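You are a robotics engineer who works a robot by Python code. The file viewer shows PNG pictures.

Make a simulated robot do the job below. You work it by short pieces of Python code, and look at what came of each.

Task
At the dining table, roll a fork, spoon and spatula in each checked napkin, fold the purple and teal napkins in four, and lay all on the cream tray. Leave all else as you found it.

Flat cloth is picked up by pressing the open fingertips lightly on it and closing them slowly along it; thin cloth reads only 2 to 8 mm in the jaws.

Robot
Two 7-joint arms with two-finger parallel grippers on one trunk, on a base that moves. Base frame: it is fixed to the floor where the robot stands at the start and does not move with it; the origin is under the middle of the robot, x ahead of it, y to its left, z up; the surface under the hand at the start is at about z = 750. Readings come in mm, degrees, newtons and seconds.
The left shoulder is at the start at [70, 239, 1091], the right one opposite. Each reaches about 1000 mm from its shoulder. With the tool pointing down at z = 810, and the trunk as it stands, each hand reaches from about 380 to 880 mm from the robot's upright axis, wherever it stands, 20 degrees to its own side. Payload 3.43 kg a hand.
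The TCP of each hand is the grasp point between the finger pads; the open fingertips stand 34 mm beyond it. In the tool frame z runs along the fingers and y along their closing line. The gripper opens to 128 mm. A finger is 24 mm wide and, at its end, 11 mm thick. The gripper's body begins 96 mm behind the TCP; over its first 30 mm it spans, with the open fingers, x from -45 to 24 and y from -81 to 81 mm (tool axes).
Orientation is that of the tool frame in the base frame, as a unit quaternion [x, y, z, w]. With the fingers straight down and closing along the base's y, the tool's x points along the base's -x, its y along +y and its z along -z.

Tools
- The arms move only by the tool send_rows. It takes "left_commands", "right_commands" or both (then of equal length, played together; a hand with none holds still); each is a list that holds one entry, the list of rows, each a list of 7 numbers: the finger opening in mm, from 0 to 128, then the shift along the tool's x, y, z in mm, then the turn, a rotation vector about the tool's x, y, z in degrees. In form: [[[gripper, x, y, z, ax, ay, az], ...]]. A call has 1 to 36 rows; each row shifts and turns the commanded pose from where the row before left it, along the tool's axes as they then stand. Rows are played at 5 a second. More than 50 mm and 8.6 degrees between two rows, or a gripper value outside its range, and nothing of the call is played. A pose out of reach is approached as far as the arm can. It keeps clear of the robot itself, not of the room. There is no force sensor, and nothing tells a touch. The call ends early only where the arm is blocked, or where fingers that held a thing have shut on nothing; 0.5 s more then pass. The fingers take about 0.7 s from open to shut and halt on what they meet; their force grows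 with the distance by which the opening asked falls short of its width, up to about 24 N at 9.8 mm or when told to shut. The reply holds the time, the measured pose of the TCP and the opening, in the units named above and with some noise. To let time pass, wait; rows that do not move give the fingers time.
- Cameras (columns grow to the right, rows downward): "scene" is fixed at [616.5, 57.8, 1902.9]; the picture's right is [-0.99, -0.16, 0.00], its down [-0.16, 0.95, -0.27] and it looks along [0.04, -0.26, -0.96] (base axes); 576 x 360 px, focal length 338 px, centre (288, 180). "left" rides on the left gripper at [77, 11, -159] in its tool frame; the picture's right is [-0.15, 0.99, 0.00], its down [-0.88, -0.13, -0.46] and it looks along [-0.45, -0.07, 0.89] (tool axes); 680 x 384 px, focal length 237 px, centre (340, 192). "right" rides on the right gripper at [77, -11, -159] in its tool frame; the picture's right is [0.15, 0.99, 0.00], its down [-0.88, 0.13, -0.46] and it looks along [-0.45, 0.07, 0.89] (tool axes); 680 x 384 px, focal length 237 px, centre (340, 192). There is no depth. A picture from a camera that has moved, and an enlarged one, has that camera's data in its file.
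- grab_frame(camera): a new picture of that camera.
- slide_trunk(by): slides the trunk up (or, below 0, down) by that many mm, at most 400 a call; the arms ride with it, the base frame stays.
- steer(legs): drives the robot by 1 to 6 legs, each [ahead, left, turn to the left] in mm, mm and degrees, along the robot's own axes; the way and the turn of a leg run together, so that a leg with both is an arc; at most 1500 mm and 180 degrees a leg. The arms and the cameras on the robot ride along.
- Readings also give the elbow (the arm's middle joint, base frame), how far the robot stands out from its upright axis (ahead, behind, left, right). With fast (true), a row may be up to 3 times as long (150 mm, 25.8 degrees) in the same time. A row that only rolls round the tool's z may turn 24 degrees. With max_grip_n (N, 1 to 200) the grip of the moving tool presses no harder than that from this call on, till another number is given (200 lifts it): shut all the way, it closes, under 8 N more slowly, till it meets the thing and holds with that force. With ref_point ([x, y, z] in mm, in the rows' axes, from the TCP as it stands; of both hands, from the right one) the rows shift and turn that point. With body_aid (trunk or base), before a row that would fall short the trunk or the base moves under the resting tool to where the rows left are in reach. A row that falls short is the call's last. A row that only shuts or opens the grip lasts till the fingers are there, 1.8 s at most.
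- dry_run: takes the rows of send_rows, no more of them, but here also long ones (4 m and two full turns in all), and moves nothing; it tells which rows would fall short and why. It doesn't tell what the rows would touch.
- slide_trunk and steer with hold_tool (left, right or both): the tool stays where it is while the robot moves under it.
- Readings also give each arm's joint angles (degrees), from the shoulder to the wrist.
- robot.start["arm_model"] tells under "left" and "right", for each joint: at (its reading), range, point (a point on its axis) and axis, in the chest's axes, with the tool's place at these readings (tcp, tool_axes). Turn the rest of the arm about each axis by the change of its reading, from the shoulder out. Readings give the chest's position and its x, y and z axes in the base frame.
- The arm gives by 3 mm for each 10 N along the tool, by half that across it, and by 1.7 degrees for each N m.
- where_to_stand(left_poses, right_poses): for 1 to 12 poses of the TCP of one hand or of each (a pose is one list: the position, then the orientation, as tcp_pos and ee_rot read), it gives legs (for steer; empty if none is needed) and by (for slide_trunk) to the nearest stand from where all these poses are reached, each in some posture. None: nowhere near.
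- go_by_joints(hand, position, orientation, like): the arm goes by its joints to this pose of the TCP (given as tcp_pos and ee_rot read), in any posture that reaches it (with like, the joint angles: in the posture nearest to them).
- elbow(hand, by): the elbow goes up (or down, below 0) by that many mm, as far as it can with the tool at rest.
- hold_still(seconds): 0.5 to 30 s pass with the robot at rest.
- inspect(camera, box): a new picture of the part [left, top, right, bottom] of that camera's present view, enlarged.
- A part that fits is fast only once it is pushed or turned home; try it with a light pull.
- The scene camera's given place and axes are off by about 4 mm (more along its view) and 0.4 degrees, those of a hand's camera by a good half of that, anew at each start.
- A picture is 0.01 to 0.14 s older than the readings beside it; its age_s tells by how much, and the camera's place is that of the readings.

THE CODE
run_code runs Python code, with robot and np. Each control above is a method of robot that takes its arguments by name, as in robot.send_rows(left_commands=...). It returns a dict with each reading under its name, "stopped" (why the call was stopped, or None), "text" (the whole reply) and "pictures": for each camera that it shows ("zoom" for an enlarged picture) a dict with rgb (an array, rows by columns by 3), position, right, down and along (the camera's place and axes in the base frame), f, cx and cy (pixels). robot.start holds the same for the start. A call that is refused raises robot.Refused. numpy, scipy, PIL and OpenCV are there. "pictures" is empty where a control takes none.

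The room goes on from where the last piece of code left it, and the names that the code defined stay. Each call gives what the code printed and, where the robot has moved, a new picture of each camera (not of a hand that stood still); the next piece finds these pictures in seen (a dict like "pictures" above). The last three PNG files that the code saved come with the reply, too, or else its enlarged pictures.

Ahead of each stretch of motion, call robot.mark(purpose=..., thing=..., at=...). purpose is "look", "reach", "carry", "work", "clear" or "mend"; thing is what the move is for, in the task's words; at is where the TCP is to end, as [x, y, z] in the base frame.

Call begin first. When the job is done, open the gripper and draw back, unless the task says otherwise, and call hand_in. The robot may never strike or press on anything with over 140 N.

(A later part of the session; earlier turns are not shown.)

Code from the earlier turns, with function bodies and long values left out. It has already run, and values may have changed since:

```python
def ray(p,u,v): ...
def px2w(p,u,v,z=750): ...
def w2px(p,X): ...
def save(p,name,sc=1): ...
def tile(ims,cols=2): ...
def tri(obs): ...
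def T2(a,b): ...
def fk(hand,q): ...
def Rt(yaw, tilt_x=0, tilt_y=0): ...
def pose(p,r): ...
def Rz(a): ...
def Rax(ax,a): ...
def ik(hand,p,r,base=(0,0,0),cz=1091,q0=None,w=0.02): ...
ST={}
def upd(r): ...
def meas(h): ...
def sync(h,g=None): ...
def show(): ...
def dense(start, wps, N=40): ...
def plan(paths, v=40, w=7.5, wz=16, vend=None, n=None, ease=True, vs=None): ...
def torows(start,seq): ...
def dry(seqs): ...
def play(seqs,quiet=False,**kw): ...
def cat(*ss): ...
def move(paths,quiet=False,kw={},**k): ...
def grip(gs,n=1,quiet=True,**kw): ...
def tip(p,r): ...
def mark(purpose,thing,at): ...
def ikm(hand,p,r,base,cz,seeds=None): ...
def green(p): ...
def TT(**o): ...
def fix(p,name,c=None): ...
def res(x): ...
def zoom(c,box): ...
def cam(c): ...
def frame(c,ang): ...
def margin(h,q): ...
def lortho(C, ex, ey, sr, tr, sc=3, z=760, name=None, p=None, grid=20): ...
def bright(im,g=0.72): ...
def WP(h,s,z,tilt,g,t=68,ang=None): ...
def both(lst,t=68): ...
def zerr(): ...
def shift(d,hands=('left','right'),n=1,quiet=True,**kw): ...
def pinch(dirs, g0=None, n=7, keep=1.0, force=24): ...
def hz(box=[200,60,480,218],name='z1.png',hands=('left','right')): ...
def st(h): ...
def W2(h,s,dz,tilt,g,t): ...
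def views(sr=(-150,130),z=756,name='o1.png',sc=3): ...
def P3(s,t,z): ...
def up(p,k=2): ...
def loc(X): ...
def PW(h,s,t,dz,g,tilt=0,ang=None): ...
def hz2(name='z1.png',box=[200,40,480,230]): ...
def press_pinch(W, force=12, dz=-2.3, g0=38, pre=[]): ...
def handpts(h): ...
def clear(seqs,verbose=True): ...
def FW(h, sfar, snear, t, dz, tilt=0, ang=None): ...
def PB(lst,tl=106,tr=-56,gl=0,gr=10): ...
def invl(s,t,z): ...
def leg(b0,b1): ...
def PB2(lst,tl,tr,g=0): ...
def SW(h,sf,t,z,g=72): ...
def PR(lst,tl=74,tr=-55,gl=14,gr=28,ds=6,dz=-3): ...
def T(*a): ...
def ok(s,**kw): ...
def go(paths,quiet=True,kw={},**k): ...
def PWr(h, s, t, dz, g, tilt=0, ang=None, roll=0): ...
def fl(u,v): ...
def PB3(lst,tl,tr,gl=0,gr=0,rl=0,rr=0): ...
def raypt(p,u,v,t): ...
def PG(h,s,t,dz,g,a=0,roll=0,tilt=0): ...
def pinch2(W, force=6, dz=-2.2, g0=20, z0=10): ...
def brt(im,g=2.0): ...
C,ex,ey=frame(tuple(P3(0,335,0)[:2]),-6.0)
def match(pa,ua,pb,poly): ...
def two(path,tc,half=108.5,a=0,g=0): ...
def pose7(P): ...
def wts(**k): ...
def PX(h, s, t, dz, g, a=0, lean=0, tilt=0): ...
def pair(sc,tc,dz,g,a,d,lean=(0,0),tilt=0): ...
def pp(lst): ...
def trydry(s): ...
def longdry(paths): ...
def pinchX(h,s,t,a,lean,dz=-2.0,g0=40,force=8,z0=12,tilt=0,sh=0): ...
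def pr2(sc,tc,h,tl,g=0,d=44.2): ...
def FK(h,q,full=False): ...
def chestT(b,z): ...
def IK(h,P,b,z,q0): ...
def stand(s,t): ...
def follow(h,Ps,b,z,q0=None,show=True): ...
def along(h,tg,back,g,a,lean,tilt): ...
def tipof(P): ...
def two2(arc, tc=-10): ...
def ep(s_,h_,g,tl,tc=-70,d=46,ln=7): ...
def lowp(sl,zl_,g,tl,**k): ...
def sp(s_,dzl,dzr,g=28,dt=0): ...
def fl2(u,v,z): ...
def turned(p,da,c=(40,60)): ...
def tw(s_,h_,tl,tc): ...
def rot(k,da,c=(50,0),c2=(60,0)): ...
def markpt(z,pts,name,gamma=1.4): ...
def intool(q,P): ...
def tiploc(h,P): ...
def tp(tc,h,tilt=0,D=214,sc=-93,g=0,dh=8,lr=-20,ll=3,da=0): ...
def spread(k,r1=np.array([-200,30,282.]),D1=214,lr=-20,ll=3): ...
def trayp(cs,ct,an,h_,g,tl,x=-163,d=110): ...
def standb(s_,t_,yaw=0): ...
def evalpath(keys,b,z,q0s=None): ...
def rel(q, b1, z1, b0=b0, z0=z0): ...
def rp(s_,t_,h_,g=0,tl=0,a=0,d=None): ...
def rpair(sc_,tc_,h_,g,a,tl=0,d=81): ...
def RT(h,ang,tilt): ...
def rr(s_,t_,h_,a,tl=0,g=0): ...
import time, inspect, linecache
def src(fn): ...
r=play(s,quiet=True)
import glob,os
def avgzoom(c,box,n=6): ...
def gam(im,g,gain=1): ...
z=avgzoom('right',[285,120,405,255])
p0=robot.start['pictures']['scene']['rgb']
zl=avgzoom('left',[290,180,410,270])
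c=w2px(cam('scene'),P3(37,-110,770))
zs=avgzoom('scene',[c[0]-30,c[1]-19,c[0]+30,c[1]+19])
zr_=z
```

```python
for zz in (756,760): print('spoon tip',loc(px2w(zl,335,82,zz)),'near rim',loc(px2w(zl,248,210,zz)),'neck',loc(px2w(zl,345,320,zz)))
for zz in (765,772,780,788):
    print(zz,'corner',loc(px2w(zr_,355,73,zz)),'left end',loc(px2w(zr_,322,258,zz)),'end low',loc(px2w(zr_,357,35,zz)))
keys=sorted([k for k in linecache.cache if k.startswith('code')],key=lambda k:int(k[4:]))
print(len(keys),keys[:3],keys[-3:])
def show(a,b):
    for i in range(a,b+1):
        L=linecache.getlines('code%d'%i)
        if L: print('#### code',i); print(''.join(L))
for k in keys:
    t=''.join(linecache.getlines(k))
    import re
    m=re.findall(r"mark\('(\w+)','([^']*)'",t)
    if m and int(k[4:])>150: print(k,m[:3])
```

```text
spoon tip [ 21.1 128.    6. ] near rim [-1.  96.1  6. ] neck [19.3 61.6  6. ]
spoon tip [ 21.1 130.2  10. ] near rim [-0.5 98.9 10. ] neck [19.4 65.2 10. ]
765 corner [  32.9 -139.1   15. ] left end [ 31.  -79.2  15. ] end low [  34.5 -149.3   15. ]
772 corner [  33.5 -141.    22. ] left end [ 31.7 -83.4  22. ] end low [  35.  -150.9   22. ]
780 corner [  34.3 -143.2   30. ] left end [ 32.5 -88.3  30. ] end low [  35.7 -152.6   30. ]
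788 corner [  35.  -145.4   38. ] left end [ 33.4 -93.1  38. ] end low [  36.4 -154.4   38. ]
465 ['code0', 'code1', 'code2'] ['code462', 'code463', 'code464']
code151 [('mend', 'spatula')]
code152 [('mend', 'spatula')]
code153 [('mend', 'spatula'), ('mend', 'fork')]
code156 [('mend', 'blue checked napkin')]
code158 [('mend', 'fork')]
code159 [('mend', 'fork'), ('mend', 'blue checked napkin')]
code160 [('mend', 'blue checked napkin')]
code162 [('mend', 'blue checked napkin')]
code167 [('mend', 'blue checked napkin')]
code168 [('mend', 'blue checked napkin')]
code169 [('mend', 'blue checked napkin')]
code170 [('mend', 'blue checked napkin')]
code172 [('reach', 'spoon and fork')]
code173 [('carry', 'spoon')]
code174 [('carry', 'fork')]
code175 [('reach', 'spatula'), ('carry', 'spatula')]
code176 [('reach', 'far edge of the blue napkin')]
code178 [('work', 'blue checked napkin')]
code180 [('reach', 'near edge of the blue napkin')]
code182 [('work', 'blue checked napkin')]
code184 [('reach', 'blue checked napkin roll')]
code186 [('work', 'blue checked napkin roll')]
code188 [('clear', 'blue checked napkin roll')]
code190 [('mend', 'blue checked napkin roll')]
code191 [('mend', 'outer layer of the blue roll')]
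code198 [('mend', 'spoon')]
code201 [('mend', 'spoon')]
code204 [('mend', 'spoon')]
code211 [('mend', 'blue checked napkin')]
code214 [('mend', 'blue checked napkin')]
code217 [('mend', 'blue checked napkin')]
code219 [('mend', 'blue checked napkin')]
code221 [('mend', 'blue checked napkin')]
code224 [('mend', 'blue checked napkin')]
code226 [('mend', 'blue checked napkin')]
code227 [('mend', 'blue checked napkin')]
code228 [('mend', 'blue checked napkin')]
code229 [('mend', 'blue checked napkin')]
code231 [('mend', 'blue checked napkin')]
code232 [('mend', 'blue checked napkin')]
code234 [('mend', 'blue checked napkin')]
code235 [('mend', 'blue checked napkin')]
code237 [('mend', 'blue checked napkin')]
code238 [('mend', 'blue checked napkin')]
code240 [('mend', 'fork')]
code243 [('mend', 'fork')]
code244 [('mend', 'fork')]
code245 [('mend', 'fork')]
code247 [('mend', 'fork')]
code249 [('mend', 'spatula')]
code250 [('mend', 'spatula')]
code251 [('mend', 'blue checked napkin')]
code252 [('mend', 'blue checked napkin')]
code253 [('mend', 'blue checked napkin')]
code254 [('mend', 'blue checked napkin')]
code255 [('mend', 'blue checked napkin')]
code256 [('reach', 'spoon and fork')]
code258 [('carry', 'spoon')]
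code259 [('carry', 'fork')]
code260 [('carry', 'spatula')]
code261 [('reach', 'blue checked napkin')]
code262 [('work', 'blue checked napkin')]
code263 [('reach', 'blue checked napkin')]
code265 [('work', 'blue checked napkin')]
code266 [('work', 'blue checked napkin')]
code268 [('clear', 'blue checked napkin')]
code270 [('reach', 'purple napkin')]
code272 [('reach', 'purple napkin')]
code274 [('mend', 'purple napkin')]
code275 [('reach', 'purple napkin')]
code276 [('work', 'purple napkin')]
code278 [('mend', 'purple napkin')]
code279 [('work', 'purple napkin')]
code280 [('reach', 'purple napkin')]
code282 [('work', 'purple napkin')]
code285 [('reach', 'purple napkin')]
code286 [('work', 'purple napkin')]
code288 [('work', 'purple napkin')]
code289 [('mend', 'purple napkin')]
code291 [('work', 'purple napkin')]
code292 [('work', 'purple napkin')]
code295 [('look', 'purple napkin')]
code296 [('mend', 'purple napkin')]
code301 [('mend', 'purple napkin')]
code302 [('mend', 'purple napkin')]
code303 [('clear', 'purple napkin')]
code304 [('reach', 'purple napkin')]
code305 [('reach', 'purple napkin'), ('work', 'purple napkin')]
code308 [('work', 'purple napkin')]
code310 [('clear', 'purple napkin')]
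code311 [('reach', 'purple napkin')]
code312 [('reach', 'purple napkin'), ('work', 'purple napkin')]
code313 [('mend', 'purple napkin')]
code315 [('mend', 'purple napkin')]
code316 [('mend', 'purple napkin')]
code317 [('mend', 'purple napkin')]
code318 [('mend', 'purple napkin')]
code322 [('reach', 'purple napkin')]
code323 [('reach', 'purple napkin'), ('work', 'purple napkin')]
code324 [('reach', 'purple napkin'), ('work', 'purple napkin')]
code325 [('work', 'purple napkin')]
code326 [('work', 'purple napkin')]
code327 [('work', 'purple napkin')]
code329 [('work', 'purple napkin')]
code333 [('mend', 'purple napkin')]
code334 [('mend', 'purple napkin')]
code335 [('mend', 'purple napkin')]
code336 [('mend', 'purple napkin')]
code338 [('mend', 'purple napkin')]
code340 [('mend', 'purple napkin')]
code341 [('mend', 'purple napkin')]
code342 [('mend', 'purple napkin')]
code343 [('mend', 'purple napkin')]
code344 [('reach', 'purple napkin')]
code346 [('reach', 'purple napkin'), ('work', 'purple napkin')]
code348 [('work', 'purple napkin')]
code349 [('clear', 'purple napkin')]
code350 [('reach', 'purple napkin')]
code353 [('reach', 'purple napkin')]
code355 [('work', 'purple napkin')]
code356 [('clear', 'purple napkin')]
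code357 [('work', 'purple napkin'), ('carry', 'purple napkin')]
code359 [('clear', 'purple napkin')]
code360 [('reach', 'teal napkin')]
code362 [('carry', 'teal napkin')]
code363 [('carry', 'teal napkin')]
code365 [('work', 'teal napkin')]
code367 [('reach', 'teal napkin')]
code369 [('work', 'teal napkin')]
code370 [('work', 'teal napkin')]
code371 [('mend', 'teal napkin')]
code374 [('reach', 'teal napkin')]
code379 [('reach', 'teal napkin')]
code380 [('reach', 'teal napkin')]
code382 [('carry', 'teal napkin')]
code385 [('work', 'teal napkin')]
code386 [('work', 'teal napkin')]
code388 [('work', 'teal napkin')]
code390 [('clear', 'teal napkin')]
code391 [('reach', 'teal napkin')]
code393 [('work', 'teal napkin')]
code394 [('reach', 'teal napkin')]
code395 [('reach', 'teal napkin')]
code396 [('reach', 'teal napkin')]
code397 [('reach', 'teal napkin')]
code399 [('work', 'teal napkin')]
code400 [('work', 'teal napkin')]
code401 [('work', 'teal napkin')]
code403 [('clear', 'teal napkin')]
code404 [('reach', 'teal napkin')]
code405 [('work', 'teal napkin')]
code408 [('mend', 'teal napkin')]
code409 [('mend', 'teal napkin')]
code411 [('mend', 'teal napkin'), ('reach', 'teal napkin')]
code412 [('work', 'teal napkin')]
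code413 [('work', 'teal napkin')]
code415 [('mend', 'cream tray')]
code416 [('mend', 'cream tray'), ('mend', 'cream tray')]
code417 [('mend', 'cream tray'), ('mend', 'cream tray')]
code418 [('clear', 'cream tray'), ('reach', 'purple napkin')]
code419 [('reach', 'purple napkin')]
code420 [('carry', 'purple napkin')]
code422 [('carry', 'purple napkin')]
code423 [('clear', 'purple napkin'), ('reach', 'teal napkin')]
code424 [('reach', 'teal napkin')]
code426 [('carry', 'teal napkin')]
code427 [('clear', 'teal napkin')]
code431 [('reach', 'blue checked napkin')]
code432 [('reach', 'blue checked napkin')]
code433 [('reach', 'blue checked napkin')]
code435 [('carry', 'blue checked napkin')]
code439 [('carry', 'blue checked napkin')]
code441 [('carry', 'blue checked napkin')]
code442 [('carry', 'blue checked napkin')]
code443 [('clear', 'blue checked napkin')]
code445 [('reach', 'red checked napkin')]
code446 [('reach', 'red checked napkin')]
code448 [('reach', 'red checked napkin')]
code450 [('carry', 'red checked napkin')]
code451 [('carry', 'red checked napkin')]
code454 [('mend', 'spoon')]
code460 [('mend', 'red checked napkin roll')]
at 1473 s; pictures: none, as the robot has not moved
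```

```python
s=plan({'left':[PX('left',20,143,1.0,22,3,0),PX('left',21,130,1.0,22,3,0),PX('left',24,102,1.0,22,3,0)]},vs=[8,6,6]); ok(s)
mark('mend','spoon',s['left'][-1][0])
play(s,quiet=True); print(len(s['left']),zerr(),ST['left_opening'],ST['right_opening'])
zl=avgzoom('left',[280,150,420,270],3); save(gam(zl['rgb'],0.55,1.6),'a1.png',2)
zr=avgzoom('right',[260,30,430,270],3); save(gam(zr['rgb'],0.55,1.6),'a2.png',2)
lortho(C,ex,ey,(-30,110),(-210,170),sc=3.5,z=770,name='a3.png')
```

```text
10 {'left': (np.float64(752.0), np.float64(-0.5)), 'right': (np.float64(756.2), np.float64(2.0))} 21.8 13.5
at 1476 s; pictures: scene, left, a1.png, a2.png, a3.png
```

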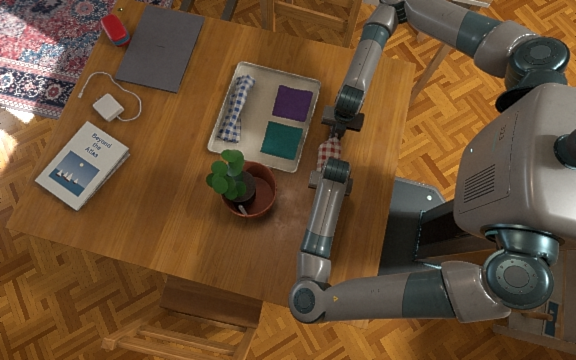

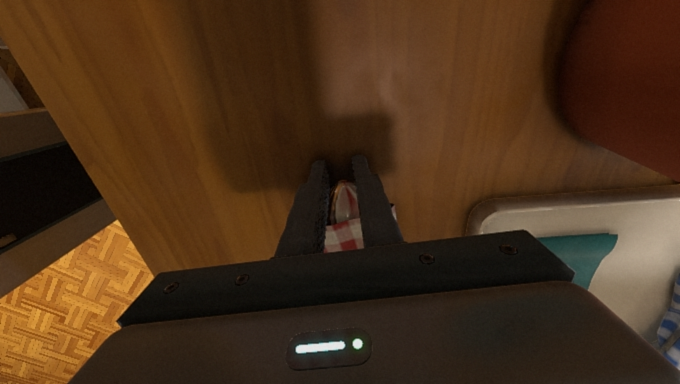

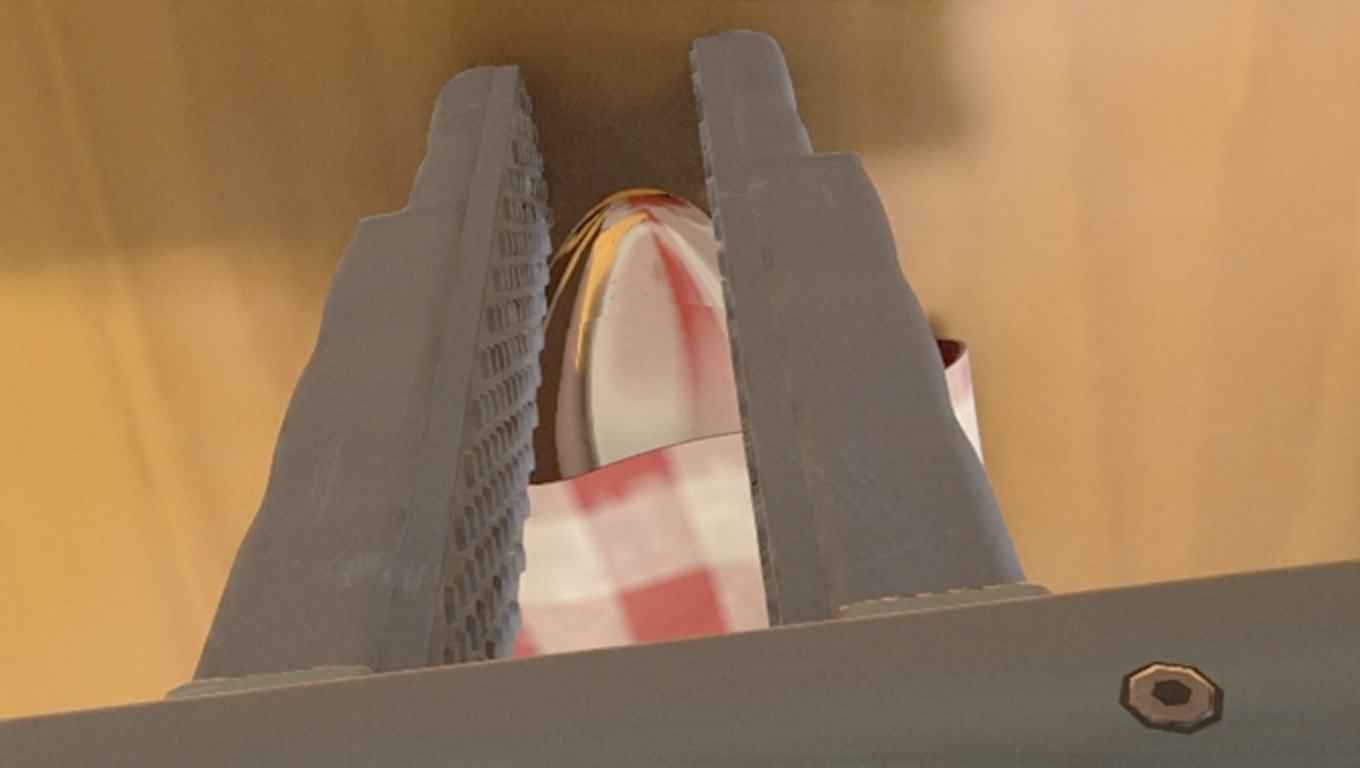

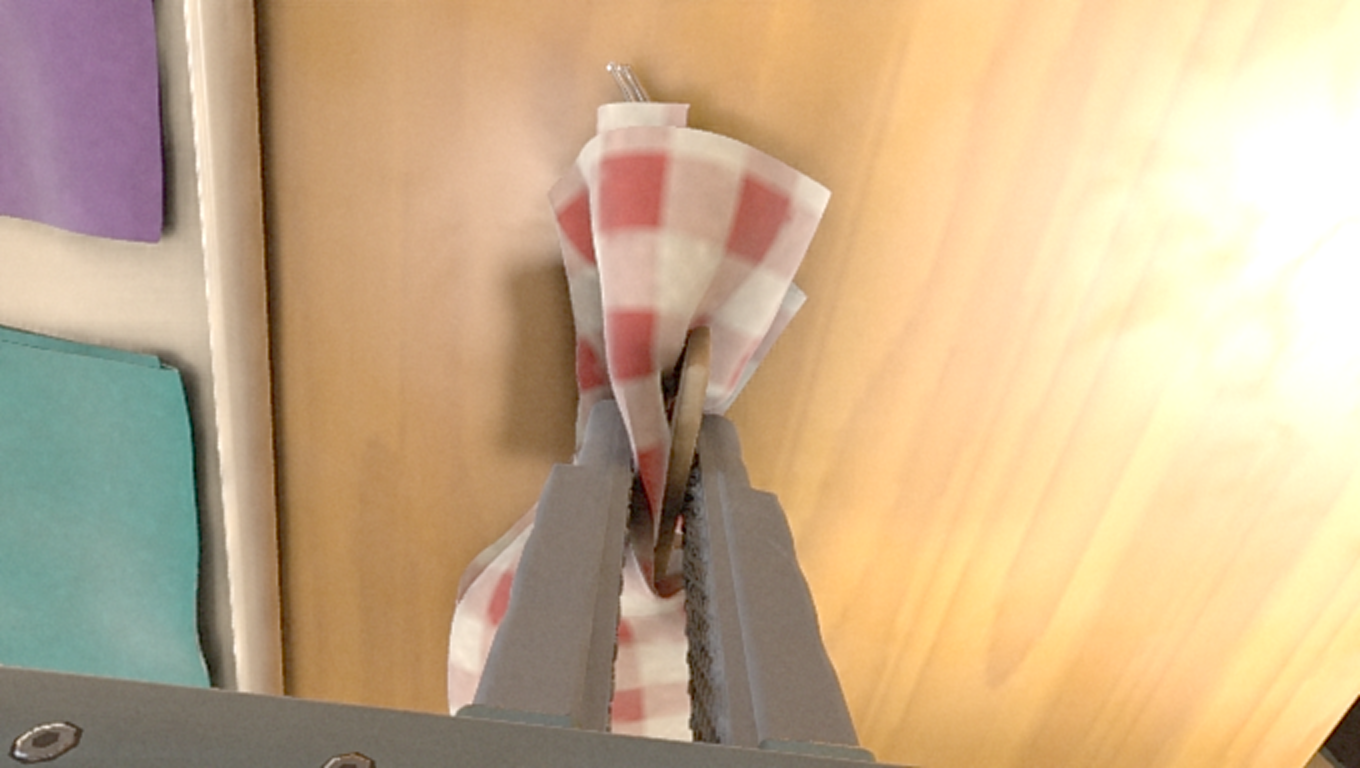

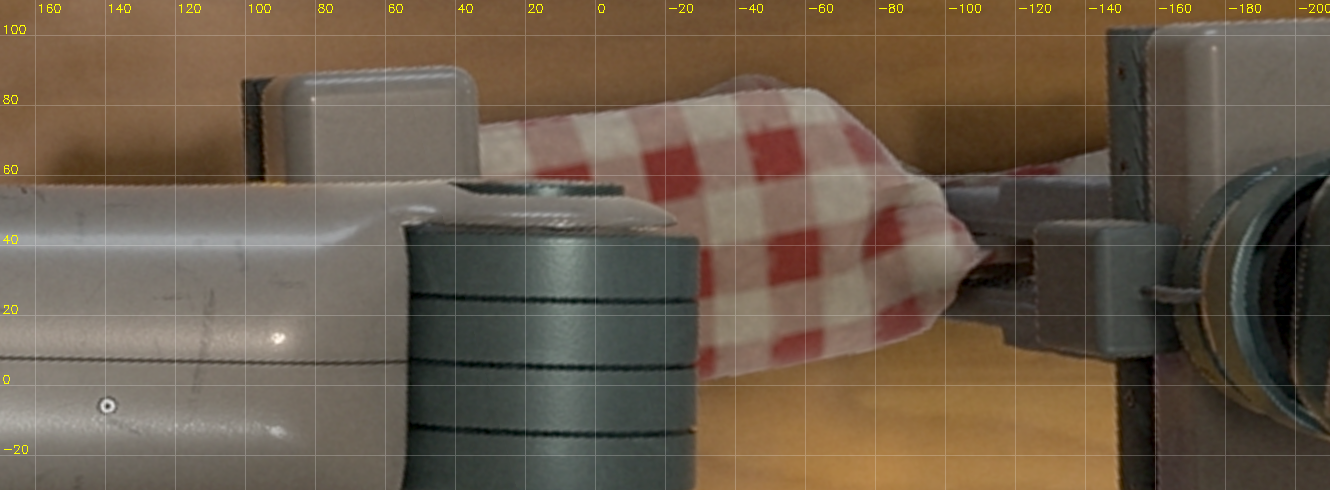

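```python
zl0=zl
s=plan({'left':[PX('left',25,88,1.0,22,3,0)]},v=5); ok(s)
mark('mend','spoon',s['left'][-1][0])
play(s,quiet=True); print(len(s['left']),zerr(),ST['left_opening'],ST['right_opening'])
zl=avgzoom('left',[280,150,420,270],3); save(gam(zl['rgb'],0.55,1.6),'a1.png',2)
zr=avgzoom('right',[260,30,430,270],3); save(gam(zr['rgb'],0.55,1.6),'a2.png',2)
lortho(C,ex,ey,(-30,110),(-210,170),sc=3.5,z=770,name='a3.png')
```

```text
4 {'left': (np.float64(751.8), np.float64(-0.7)), 'right': (np.float64(755.9), np.float64(1.7))} 22.4 13.5
at 1479 s; pictures: scene, left, a1.png, a2.png, a3.png
```

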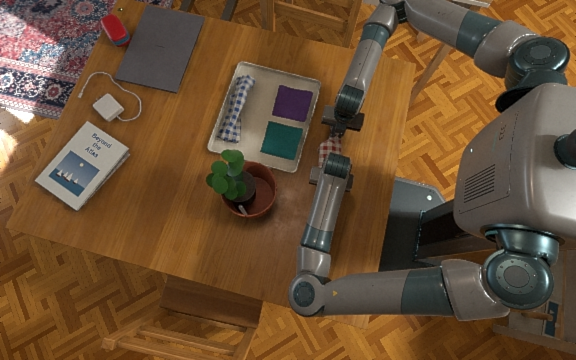

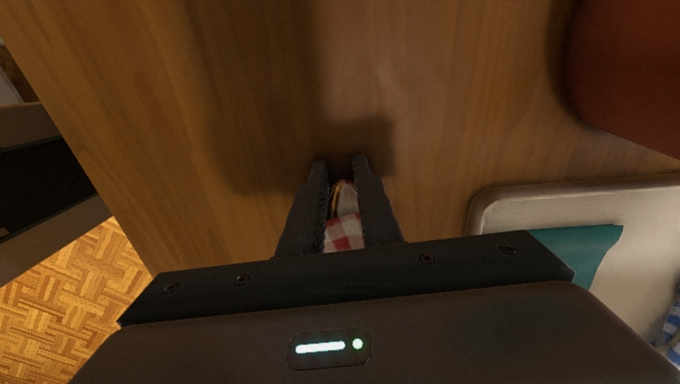

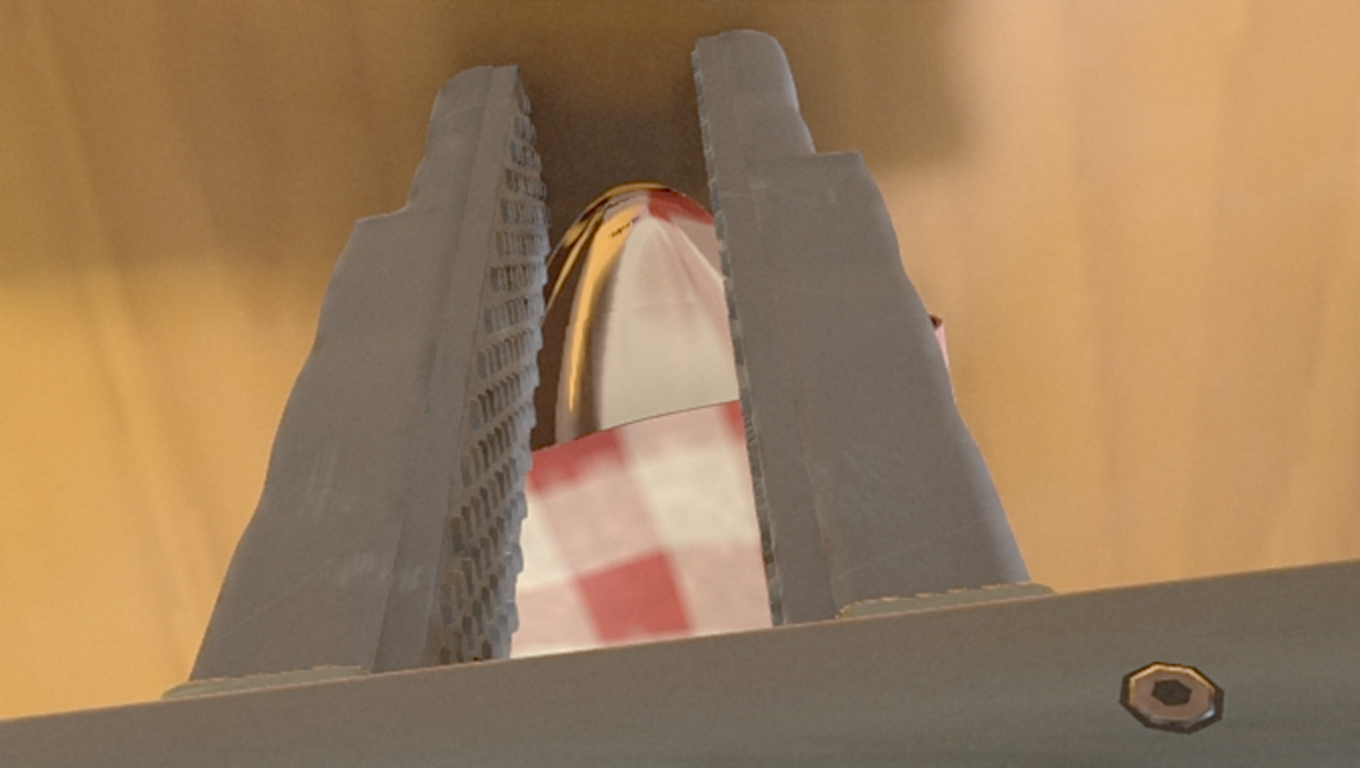

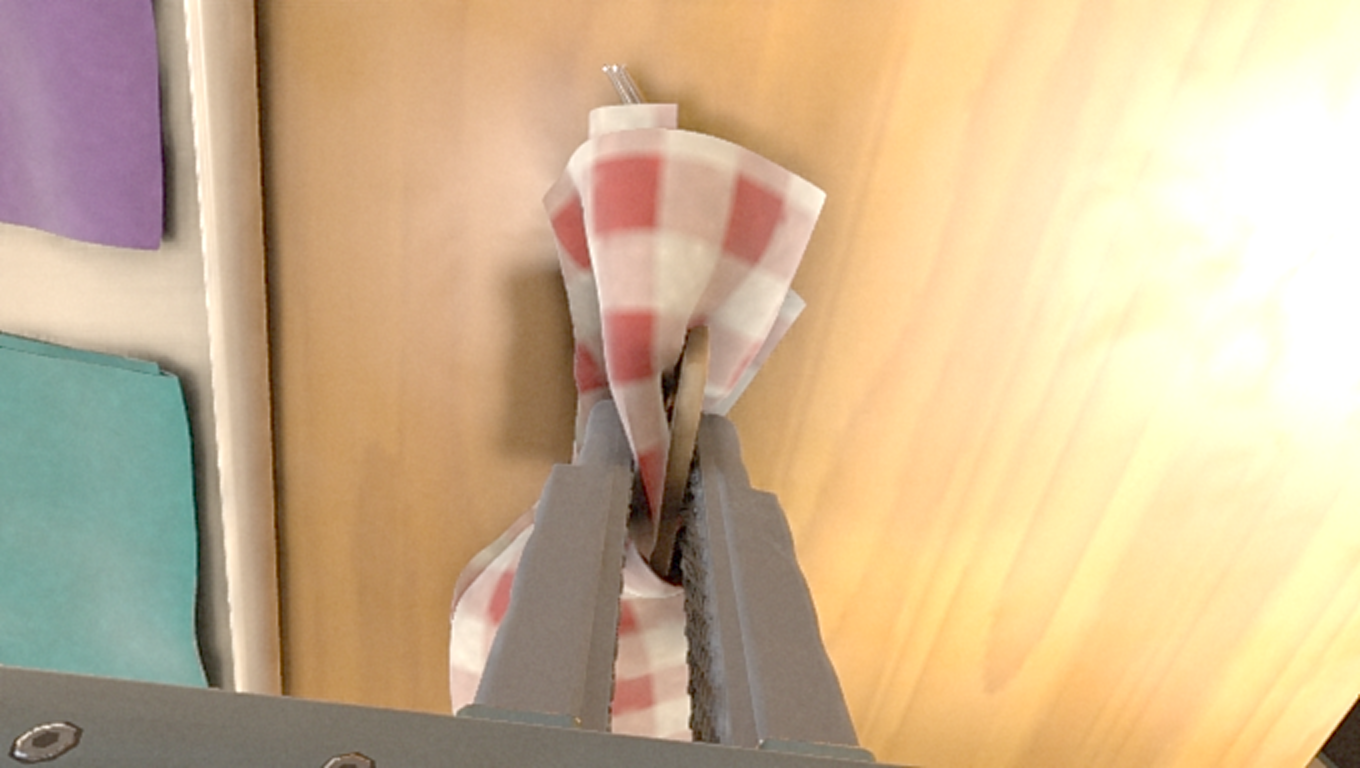

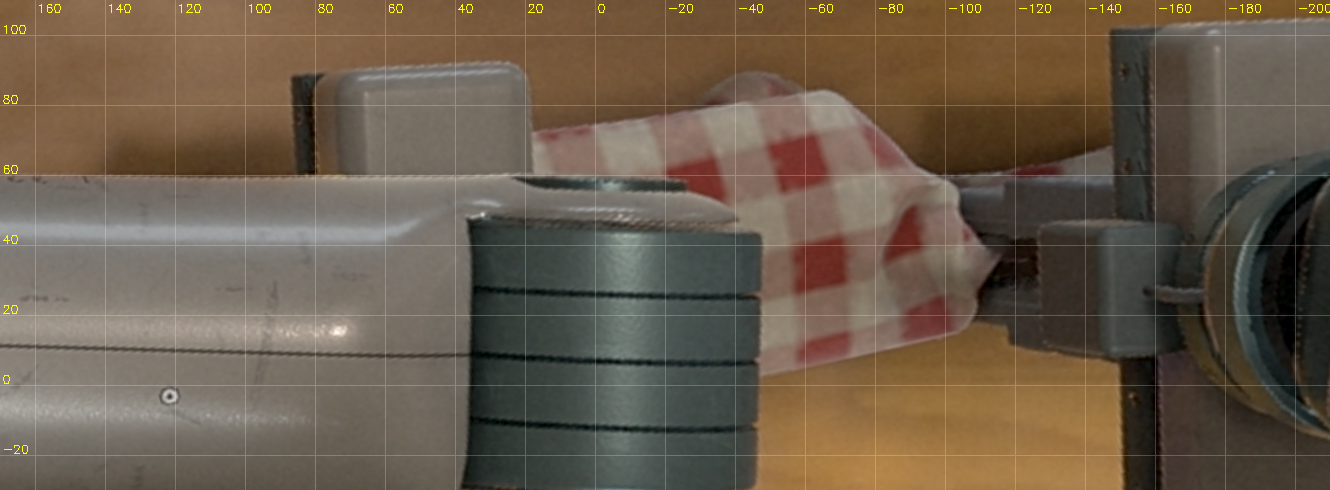

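```python
s={'right':[PX('right',37-(g-13.5)/2*0.8,-115,8.5,g,2) for g in (18,24,32,40,48,48)]}; ok(s)
mark('mend','spatula',s['right'][-1][0])
play(s,quiet=True); print(zerr(),ST['left_opening'],ST['right_opening'])
zl=avgzoom('left',[280,150,420,270],3); save(gam(zl['rgb'],0.55,1.6),'a1.png',2)
zr=avgzoom('right',[260,30,430,270],3); save(gam(zr['rgb'],0.55,1.6),'a2.png',2)
lortho(C,ex,ey,(-30,110),(-210,170),sc=3.5,z=770,name='a3.png')
```

```text
{'left': (np.float64(752.2), np.float64(-0.3)), 'right': (np.float64(757.0), np.float64(0.3))} 22.1 48.5
at 1485 s; pictures: scene, right, a1.png, a2.png, a3.png
```

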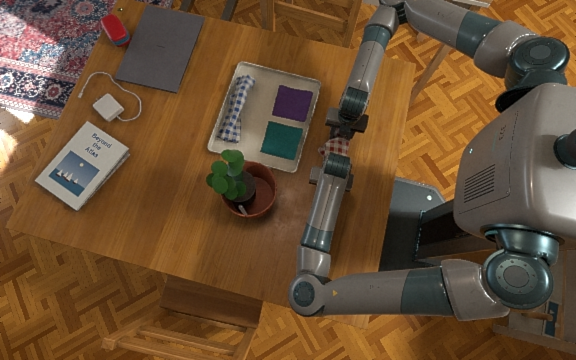

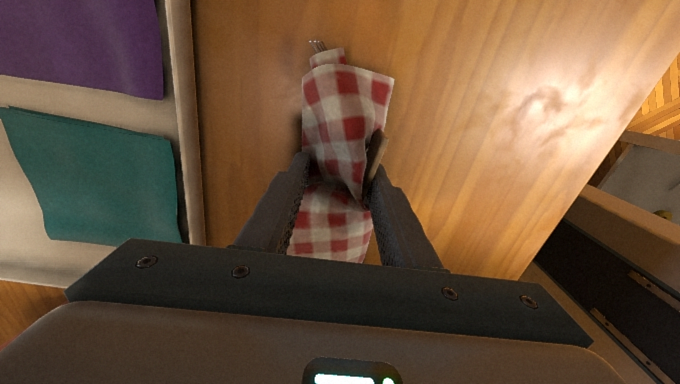

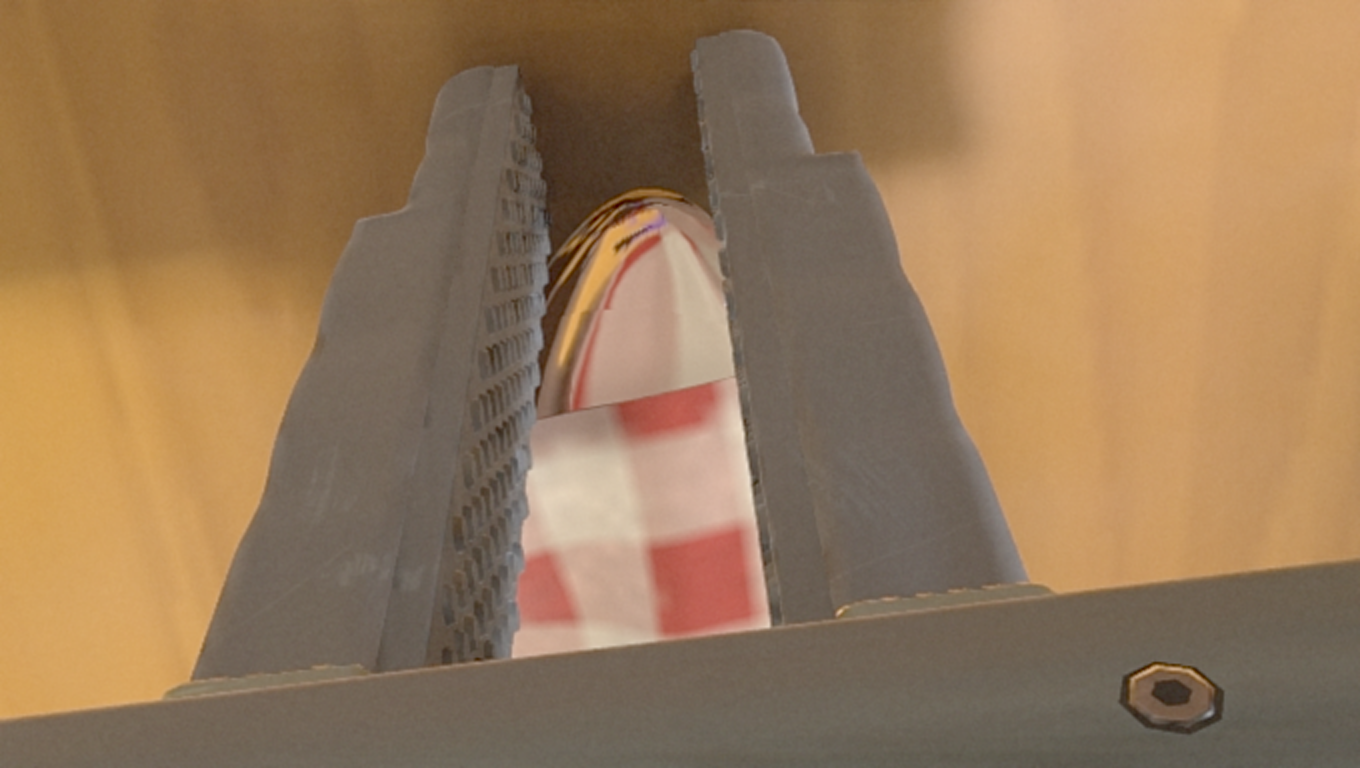

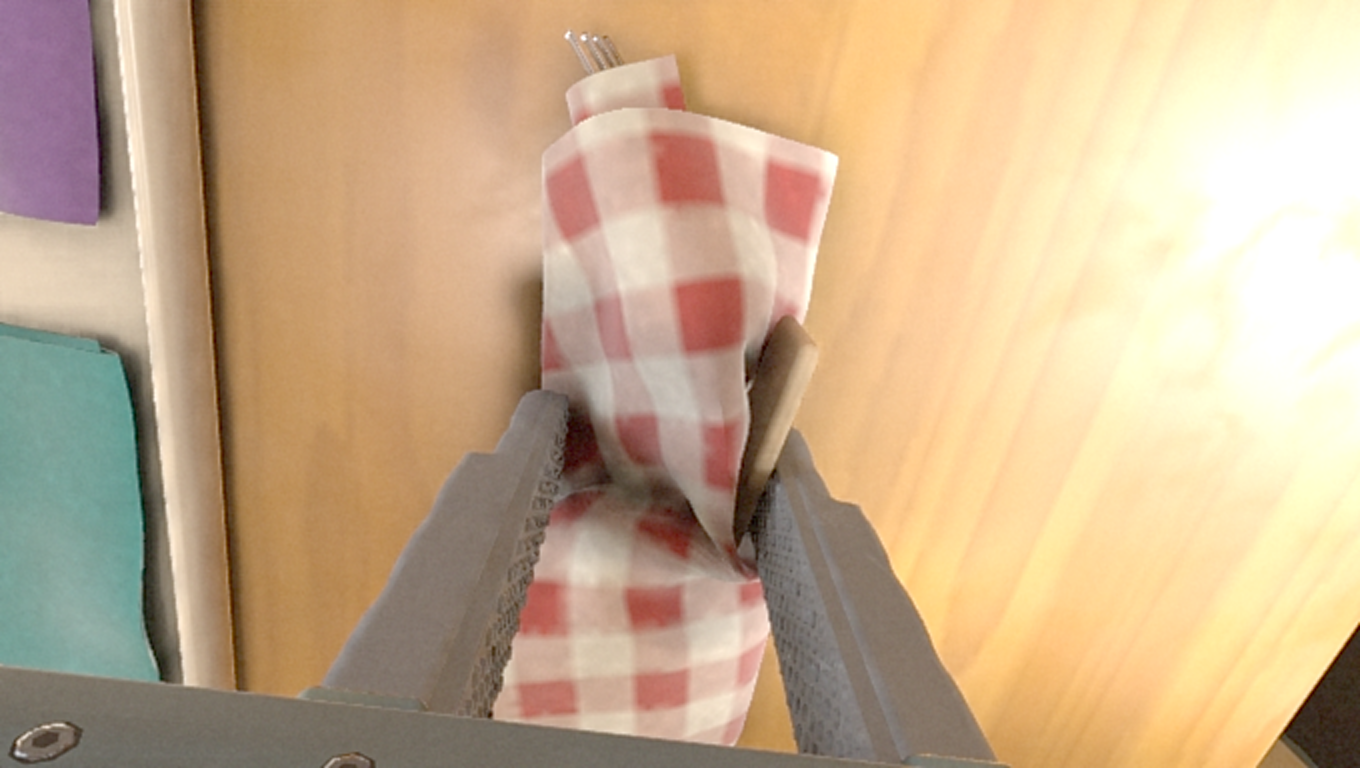

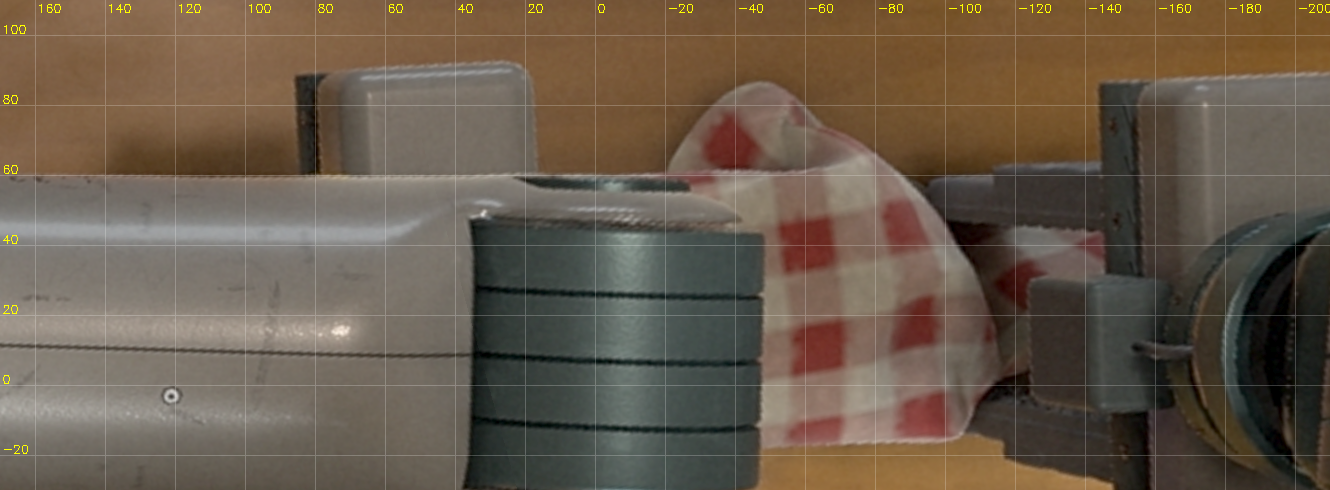

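```python
s0=37-(48-13.5)/2*0.8
s1={'right':[PX('right',s0-(g-48)/2,-115,8.5,g,2) for g in (56,65,74)],'left':[PX('left',25,t_,1.0+z_,22,3,0) for t_,z_ in ((92,0),(98,1),(104,6))]}
play(ok(s1),quiet=True)
s=plan({'right':[PX('right',s0-13,-116,35,76,2),PX('right',12,-140,75,76,2,8)],'left':[PX('left',22,112,35,40,3,4),PX('left',18,125,75,76,2,14)]},vs=[14,24]); ok(s); c=clear(s); assert c['left']['pot']>20
mark('mend','red checked napkin roll',s['right'][-1][0])
play(s,quiet=True); print(zerr(),ST['left_opening'],ST['right_opening'])
zl=avgzoom('left',[260,110,430,270],3); save(gam(zl['rgb'],0.6,1.4),'a1.png',2)
zr=avgzoom('right',[260,90,430,270],3); save(gam(zr['rgb'],0.6,1.4),'a2.png',2)
lortho(C,ex,ey,(-60,110),(-240,140),sc=3.5,z=770,name='a3.png')
```

```text
{'right': {'pot': 225, 'leaves': 255, 'body_z': 143}, 'left': {'pot': 77, 'leaves': 158, 'body_z': 145}}
{'left': (np.float64(825.5), np.float64(0.0)), 'right': (np.float64(823.3), np.float64(0.4))} 75.6 74.2
at 1488 s; pictures: scene, right, left, a1.png, a2.png, a3.png
```

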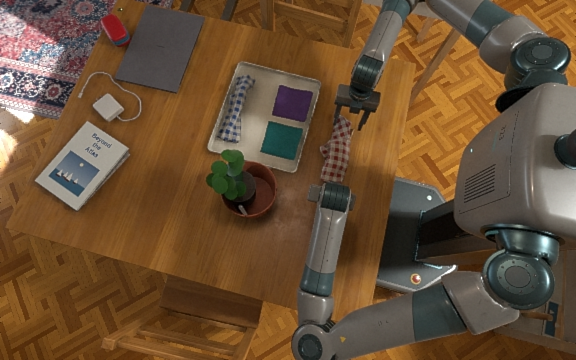

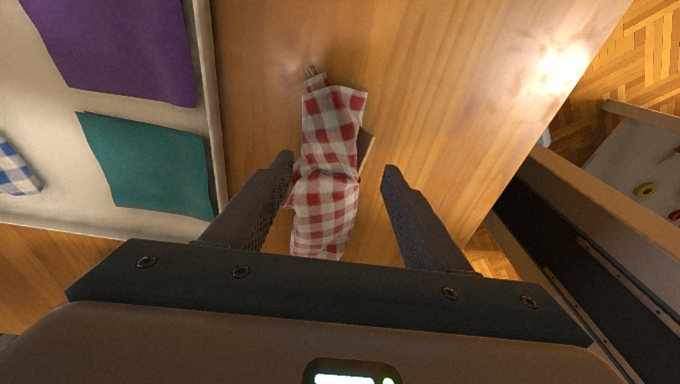

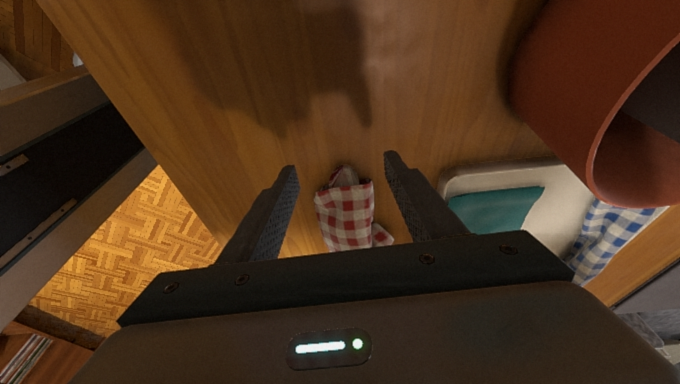

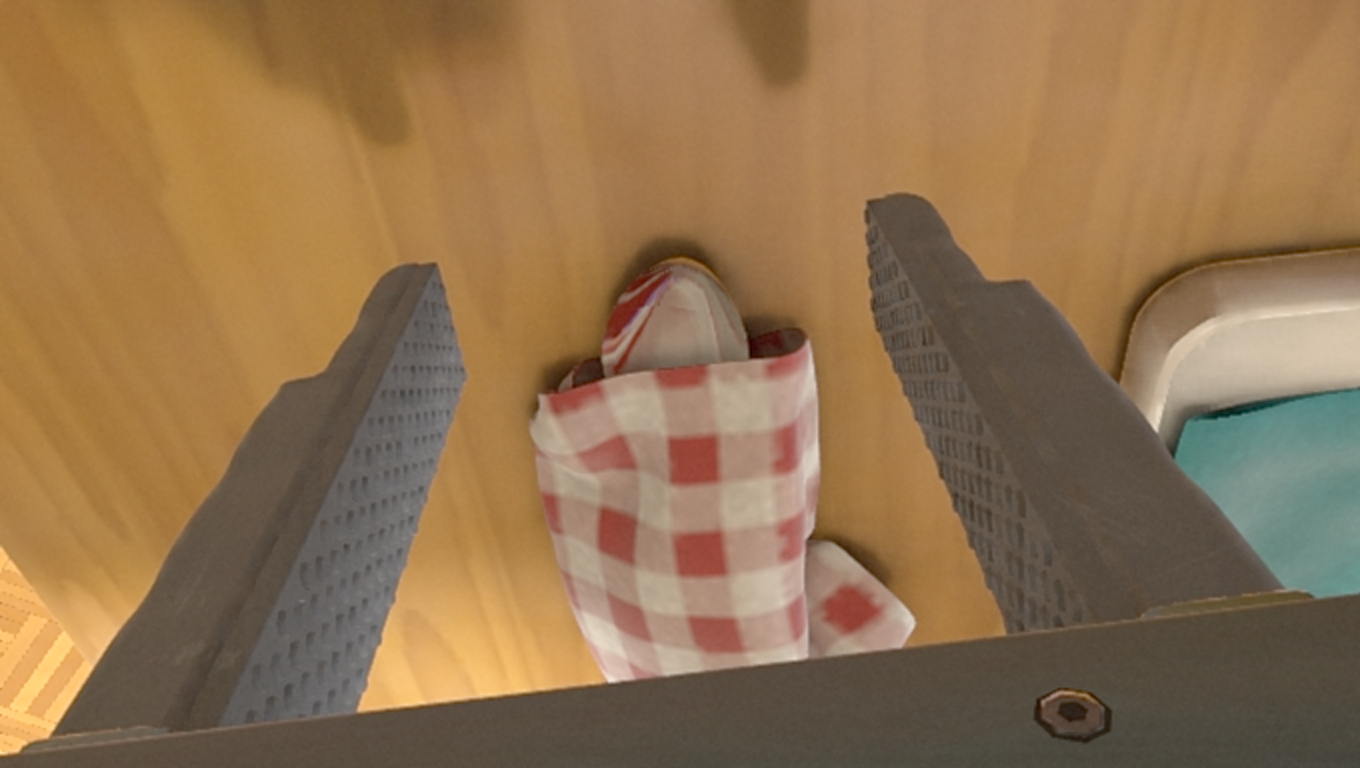

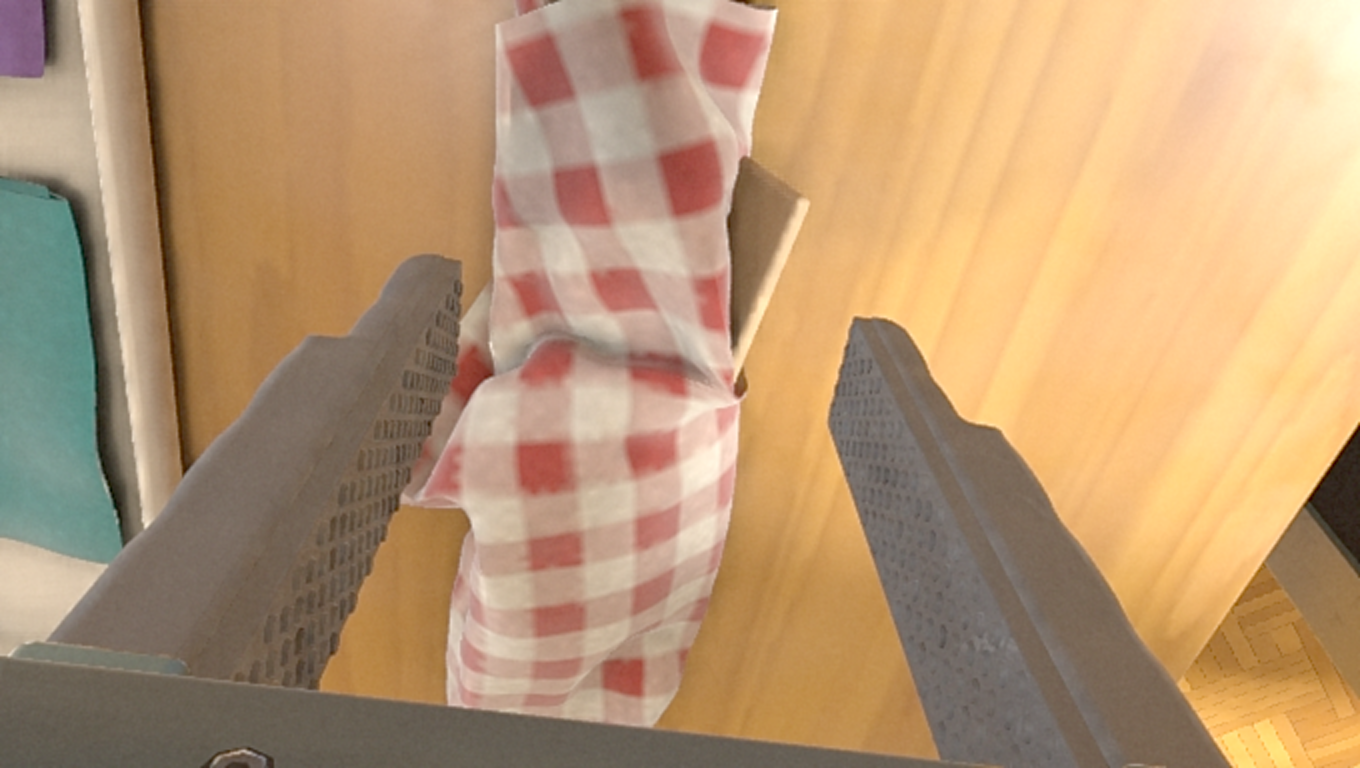

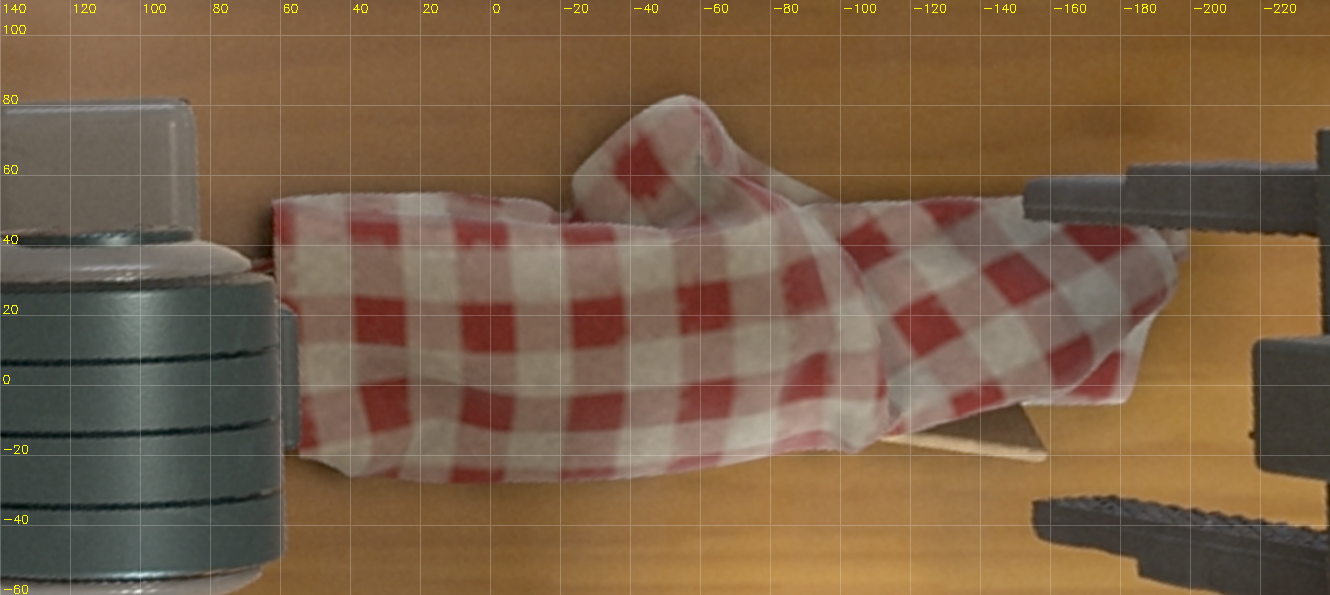

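```python
c=w2px(cam('scene'),P3(15,-135,770)); print(c)
zs=avgzoom('scene',[c[0]-40,c[1]-25,c[0]+40,c[1]+25],5); save(gam(zs['rgb'],0.7,1.5),'a1.png',2)
zr=avgzoom('right',[280,55,400,215],5); save(gam(zr['rgb'],0.6,1.4),'a2.png',2)
zl=avgzoom('left',[300,155,410,255],5); save(gam(zl['rgb'],0.6,1.5),'a3.png',2)
print(zs['rgb'].shape)
```

```text
[343.37449549 132.23349338]
(360, 576, 3)
at 1488 s; pictures: a1.png, a2.png, a3.png
```

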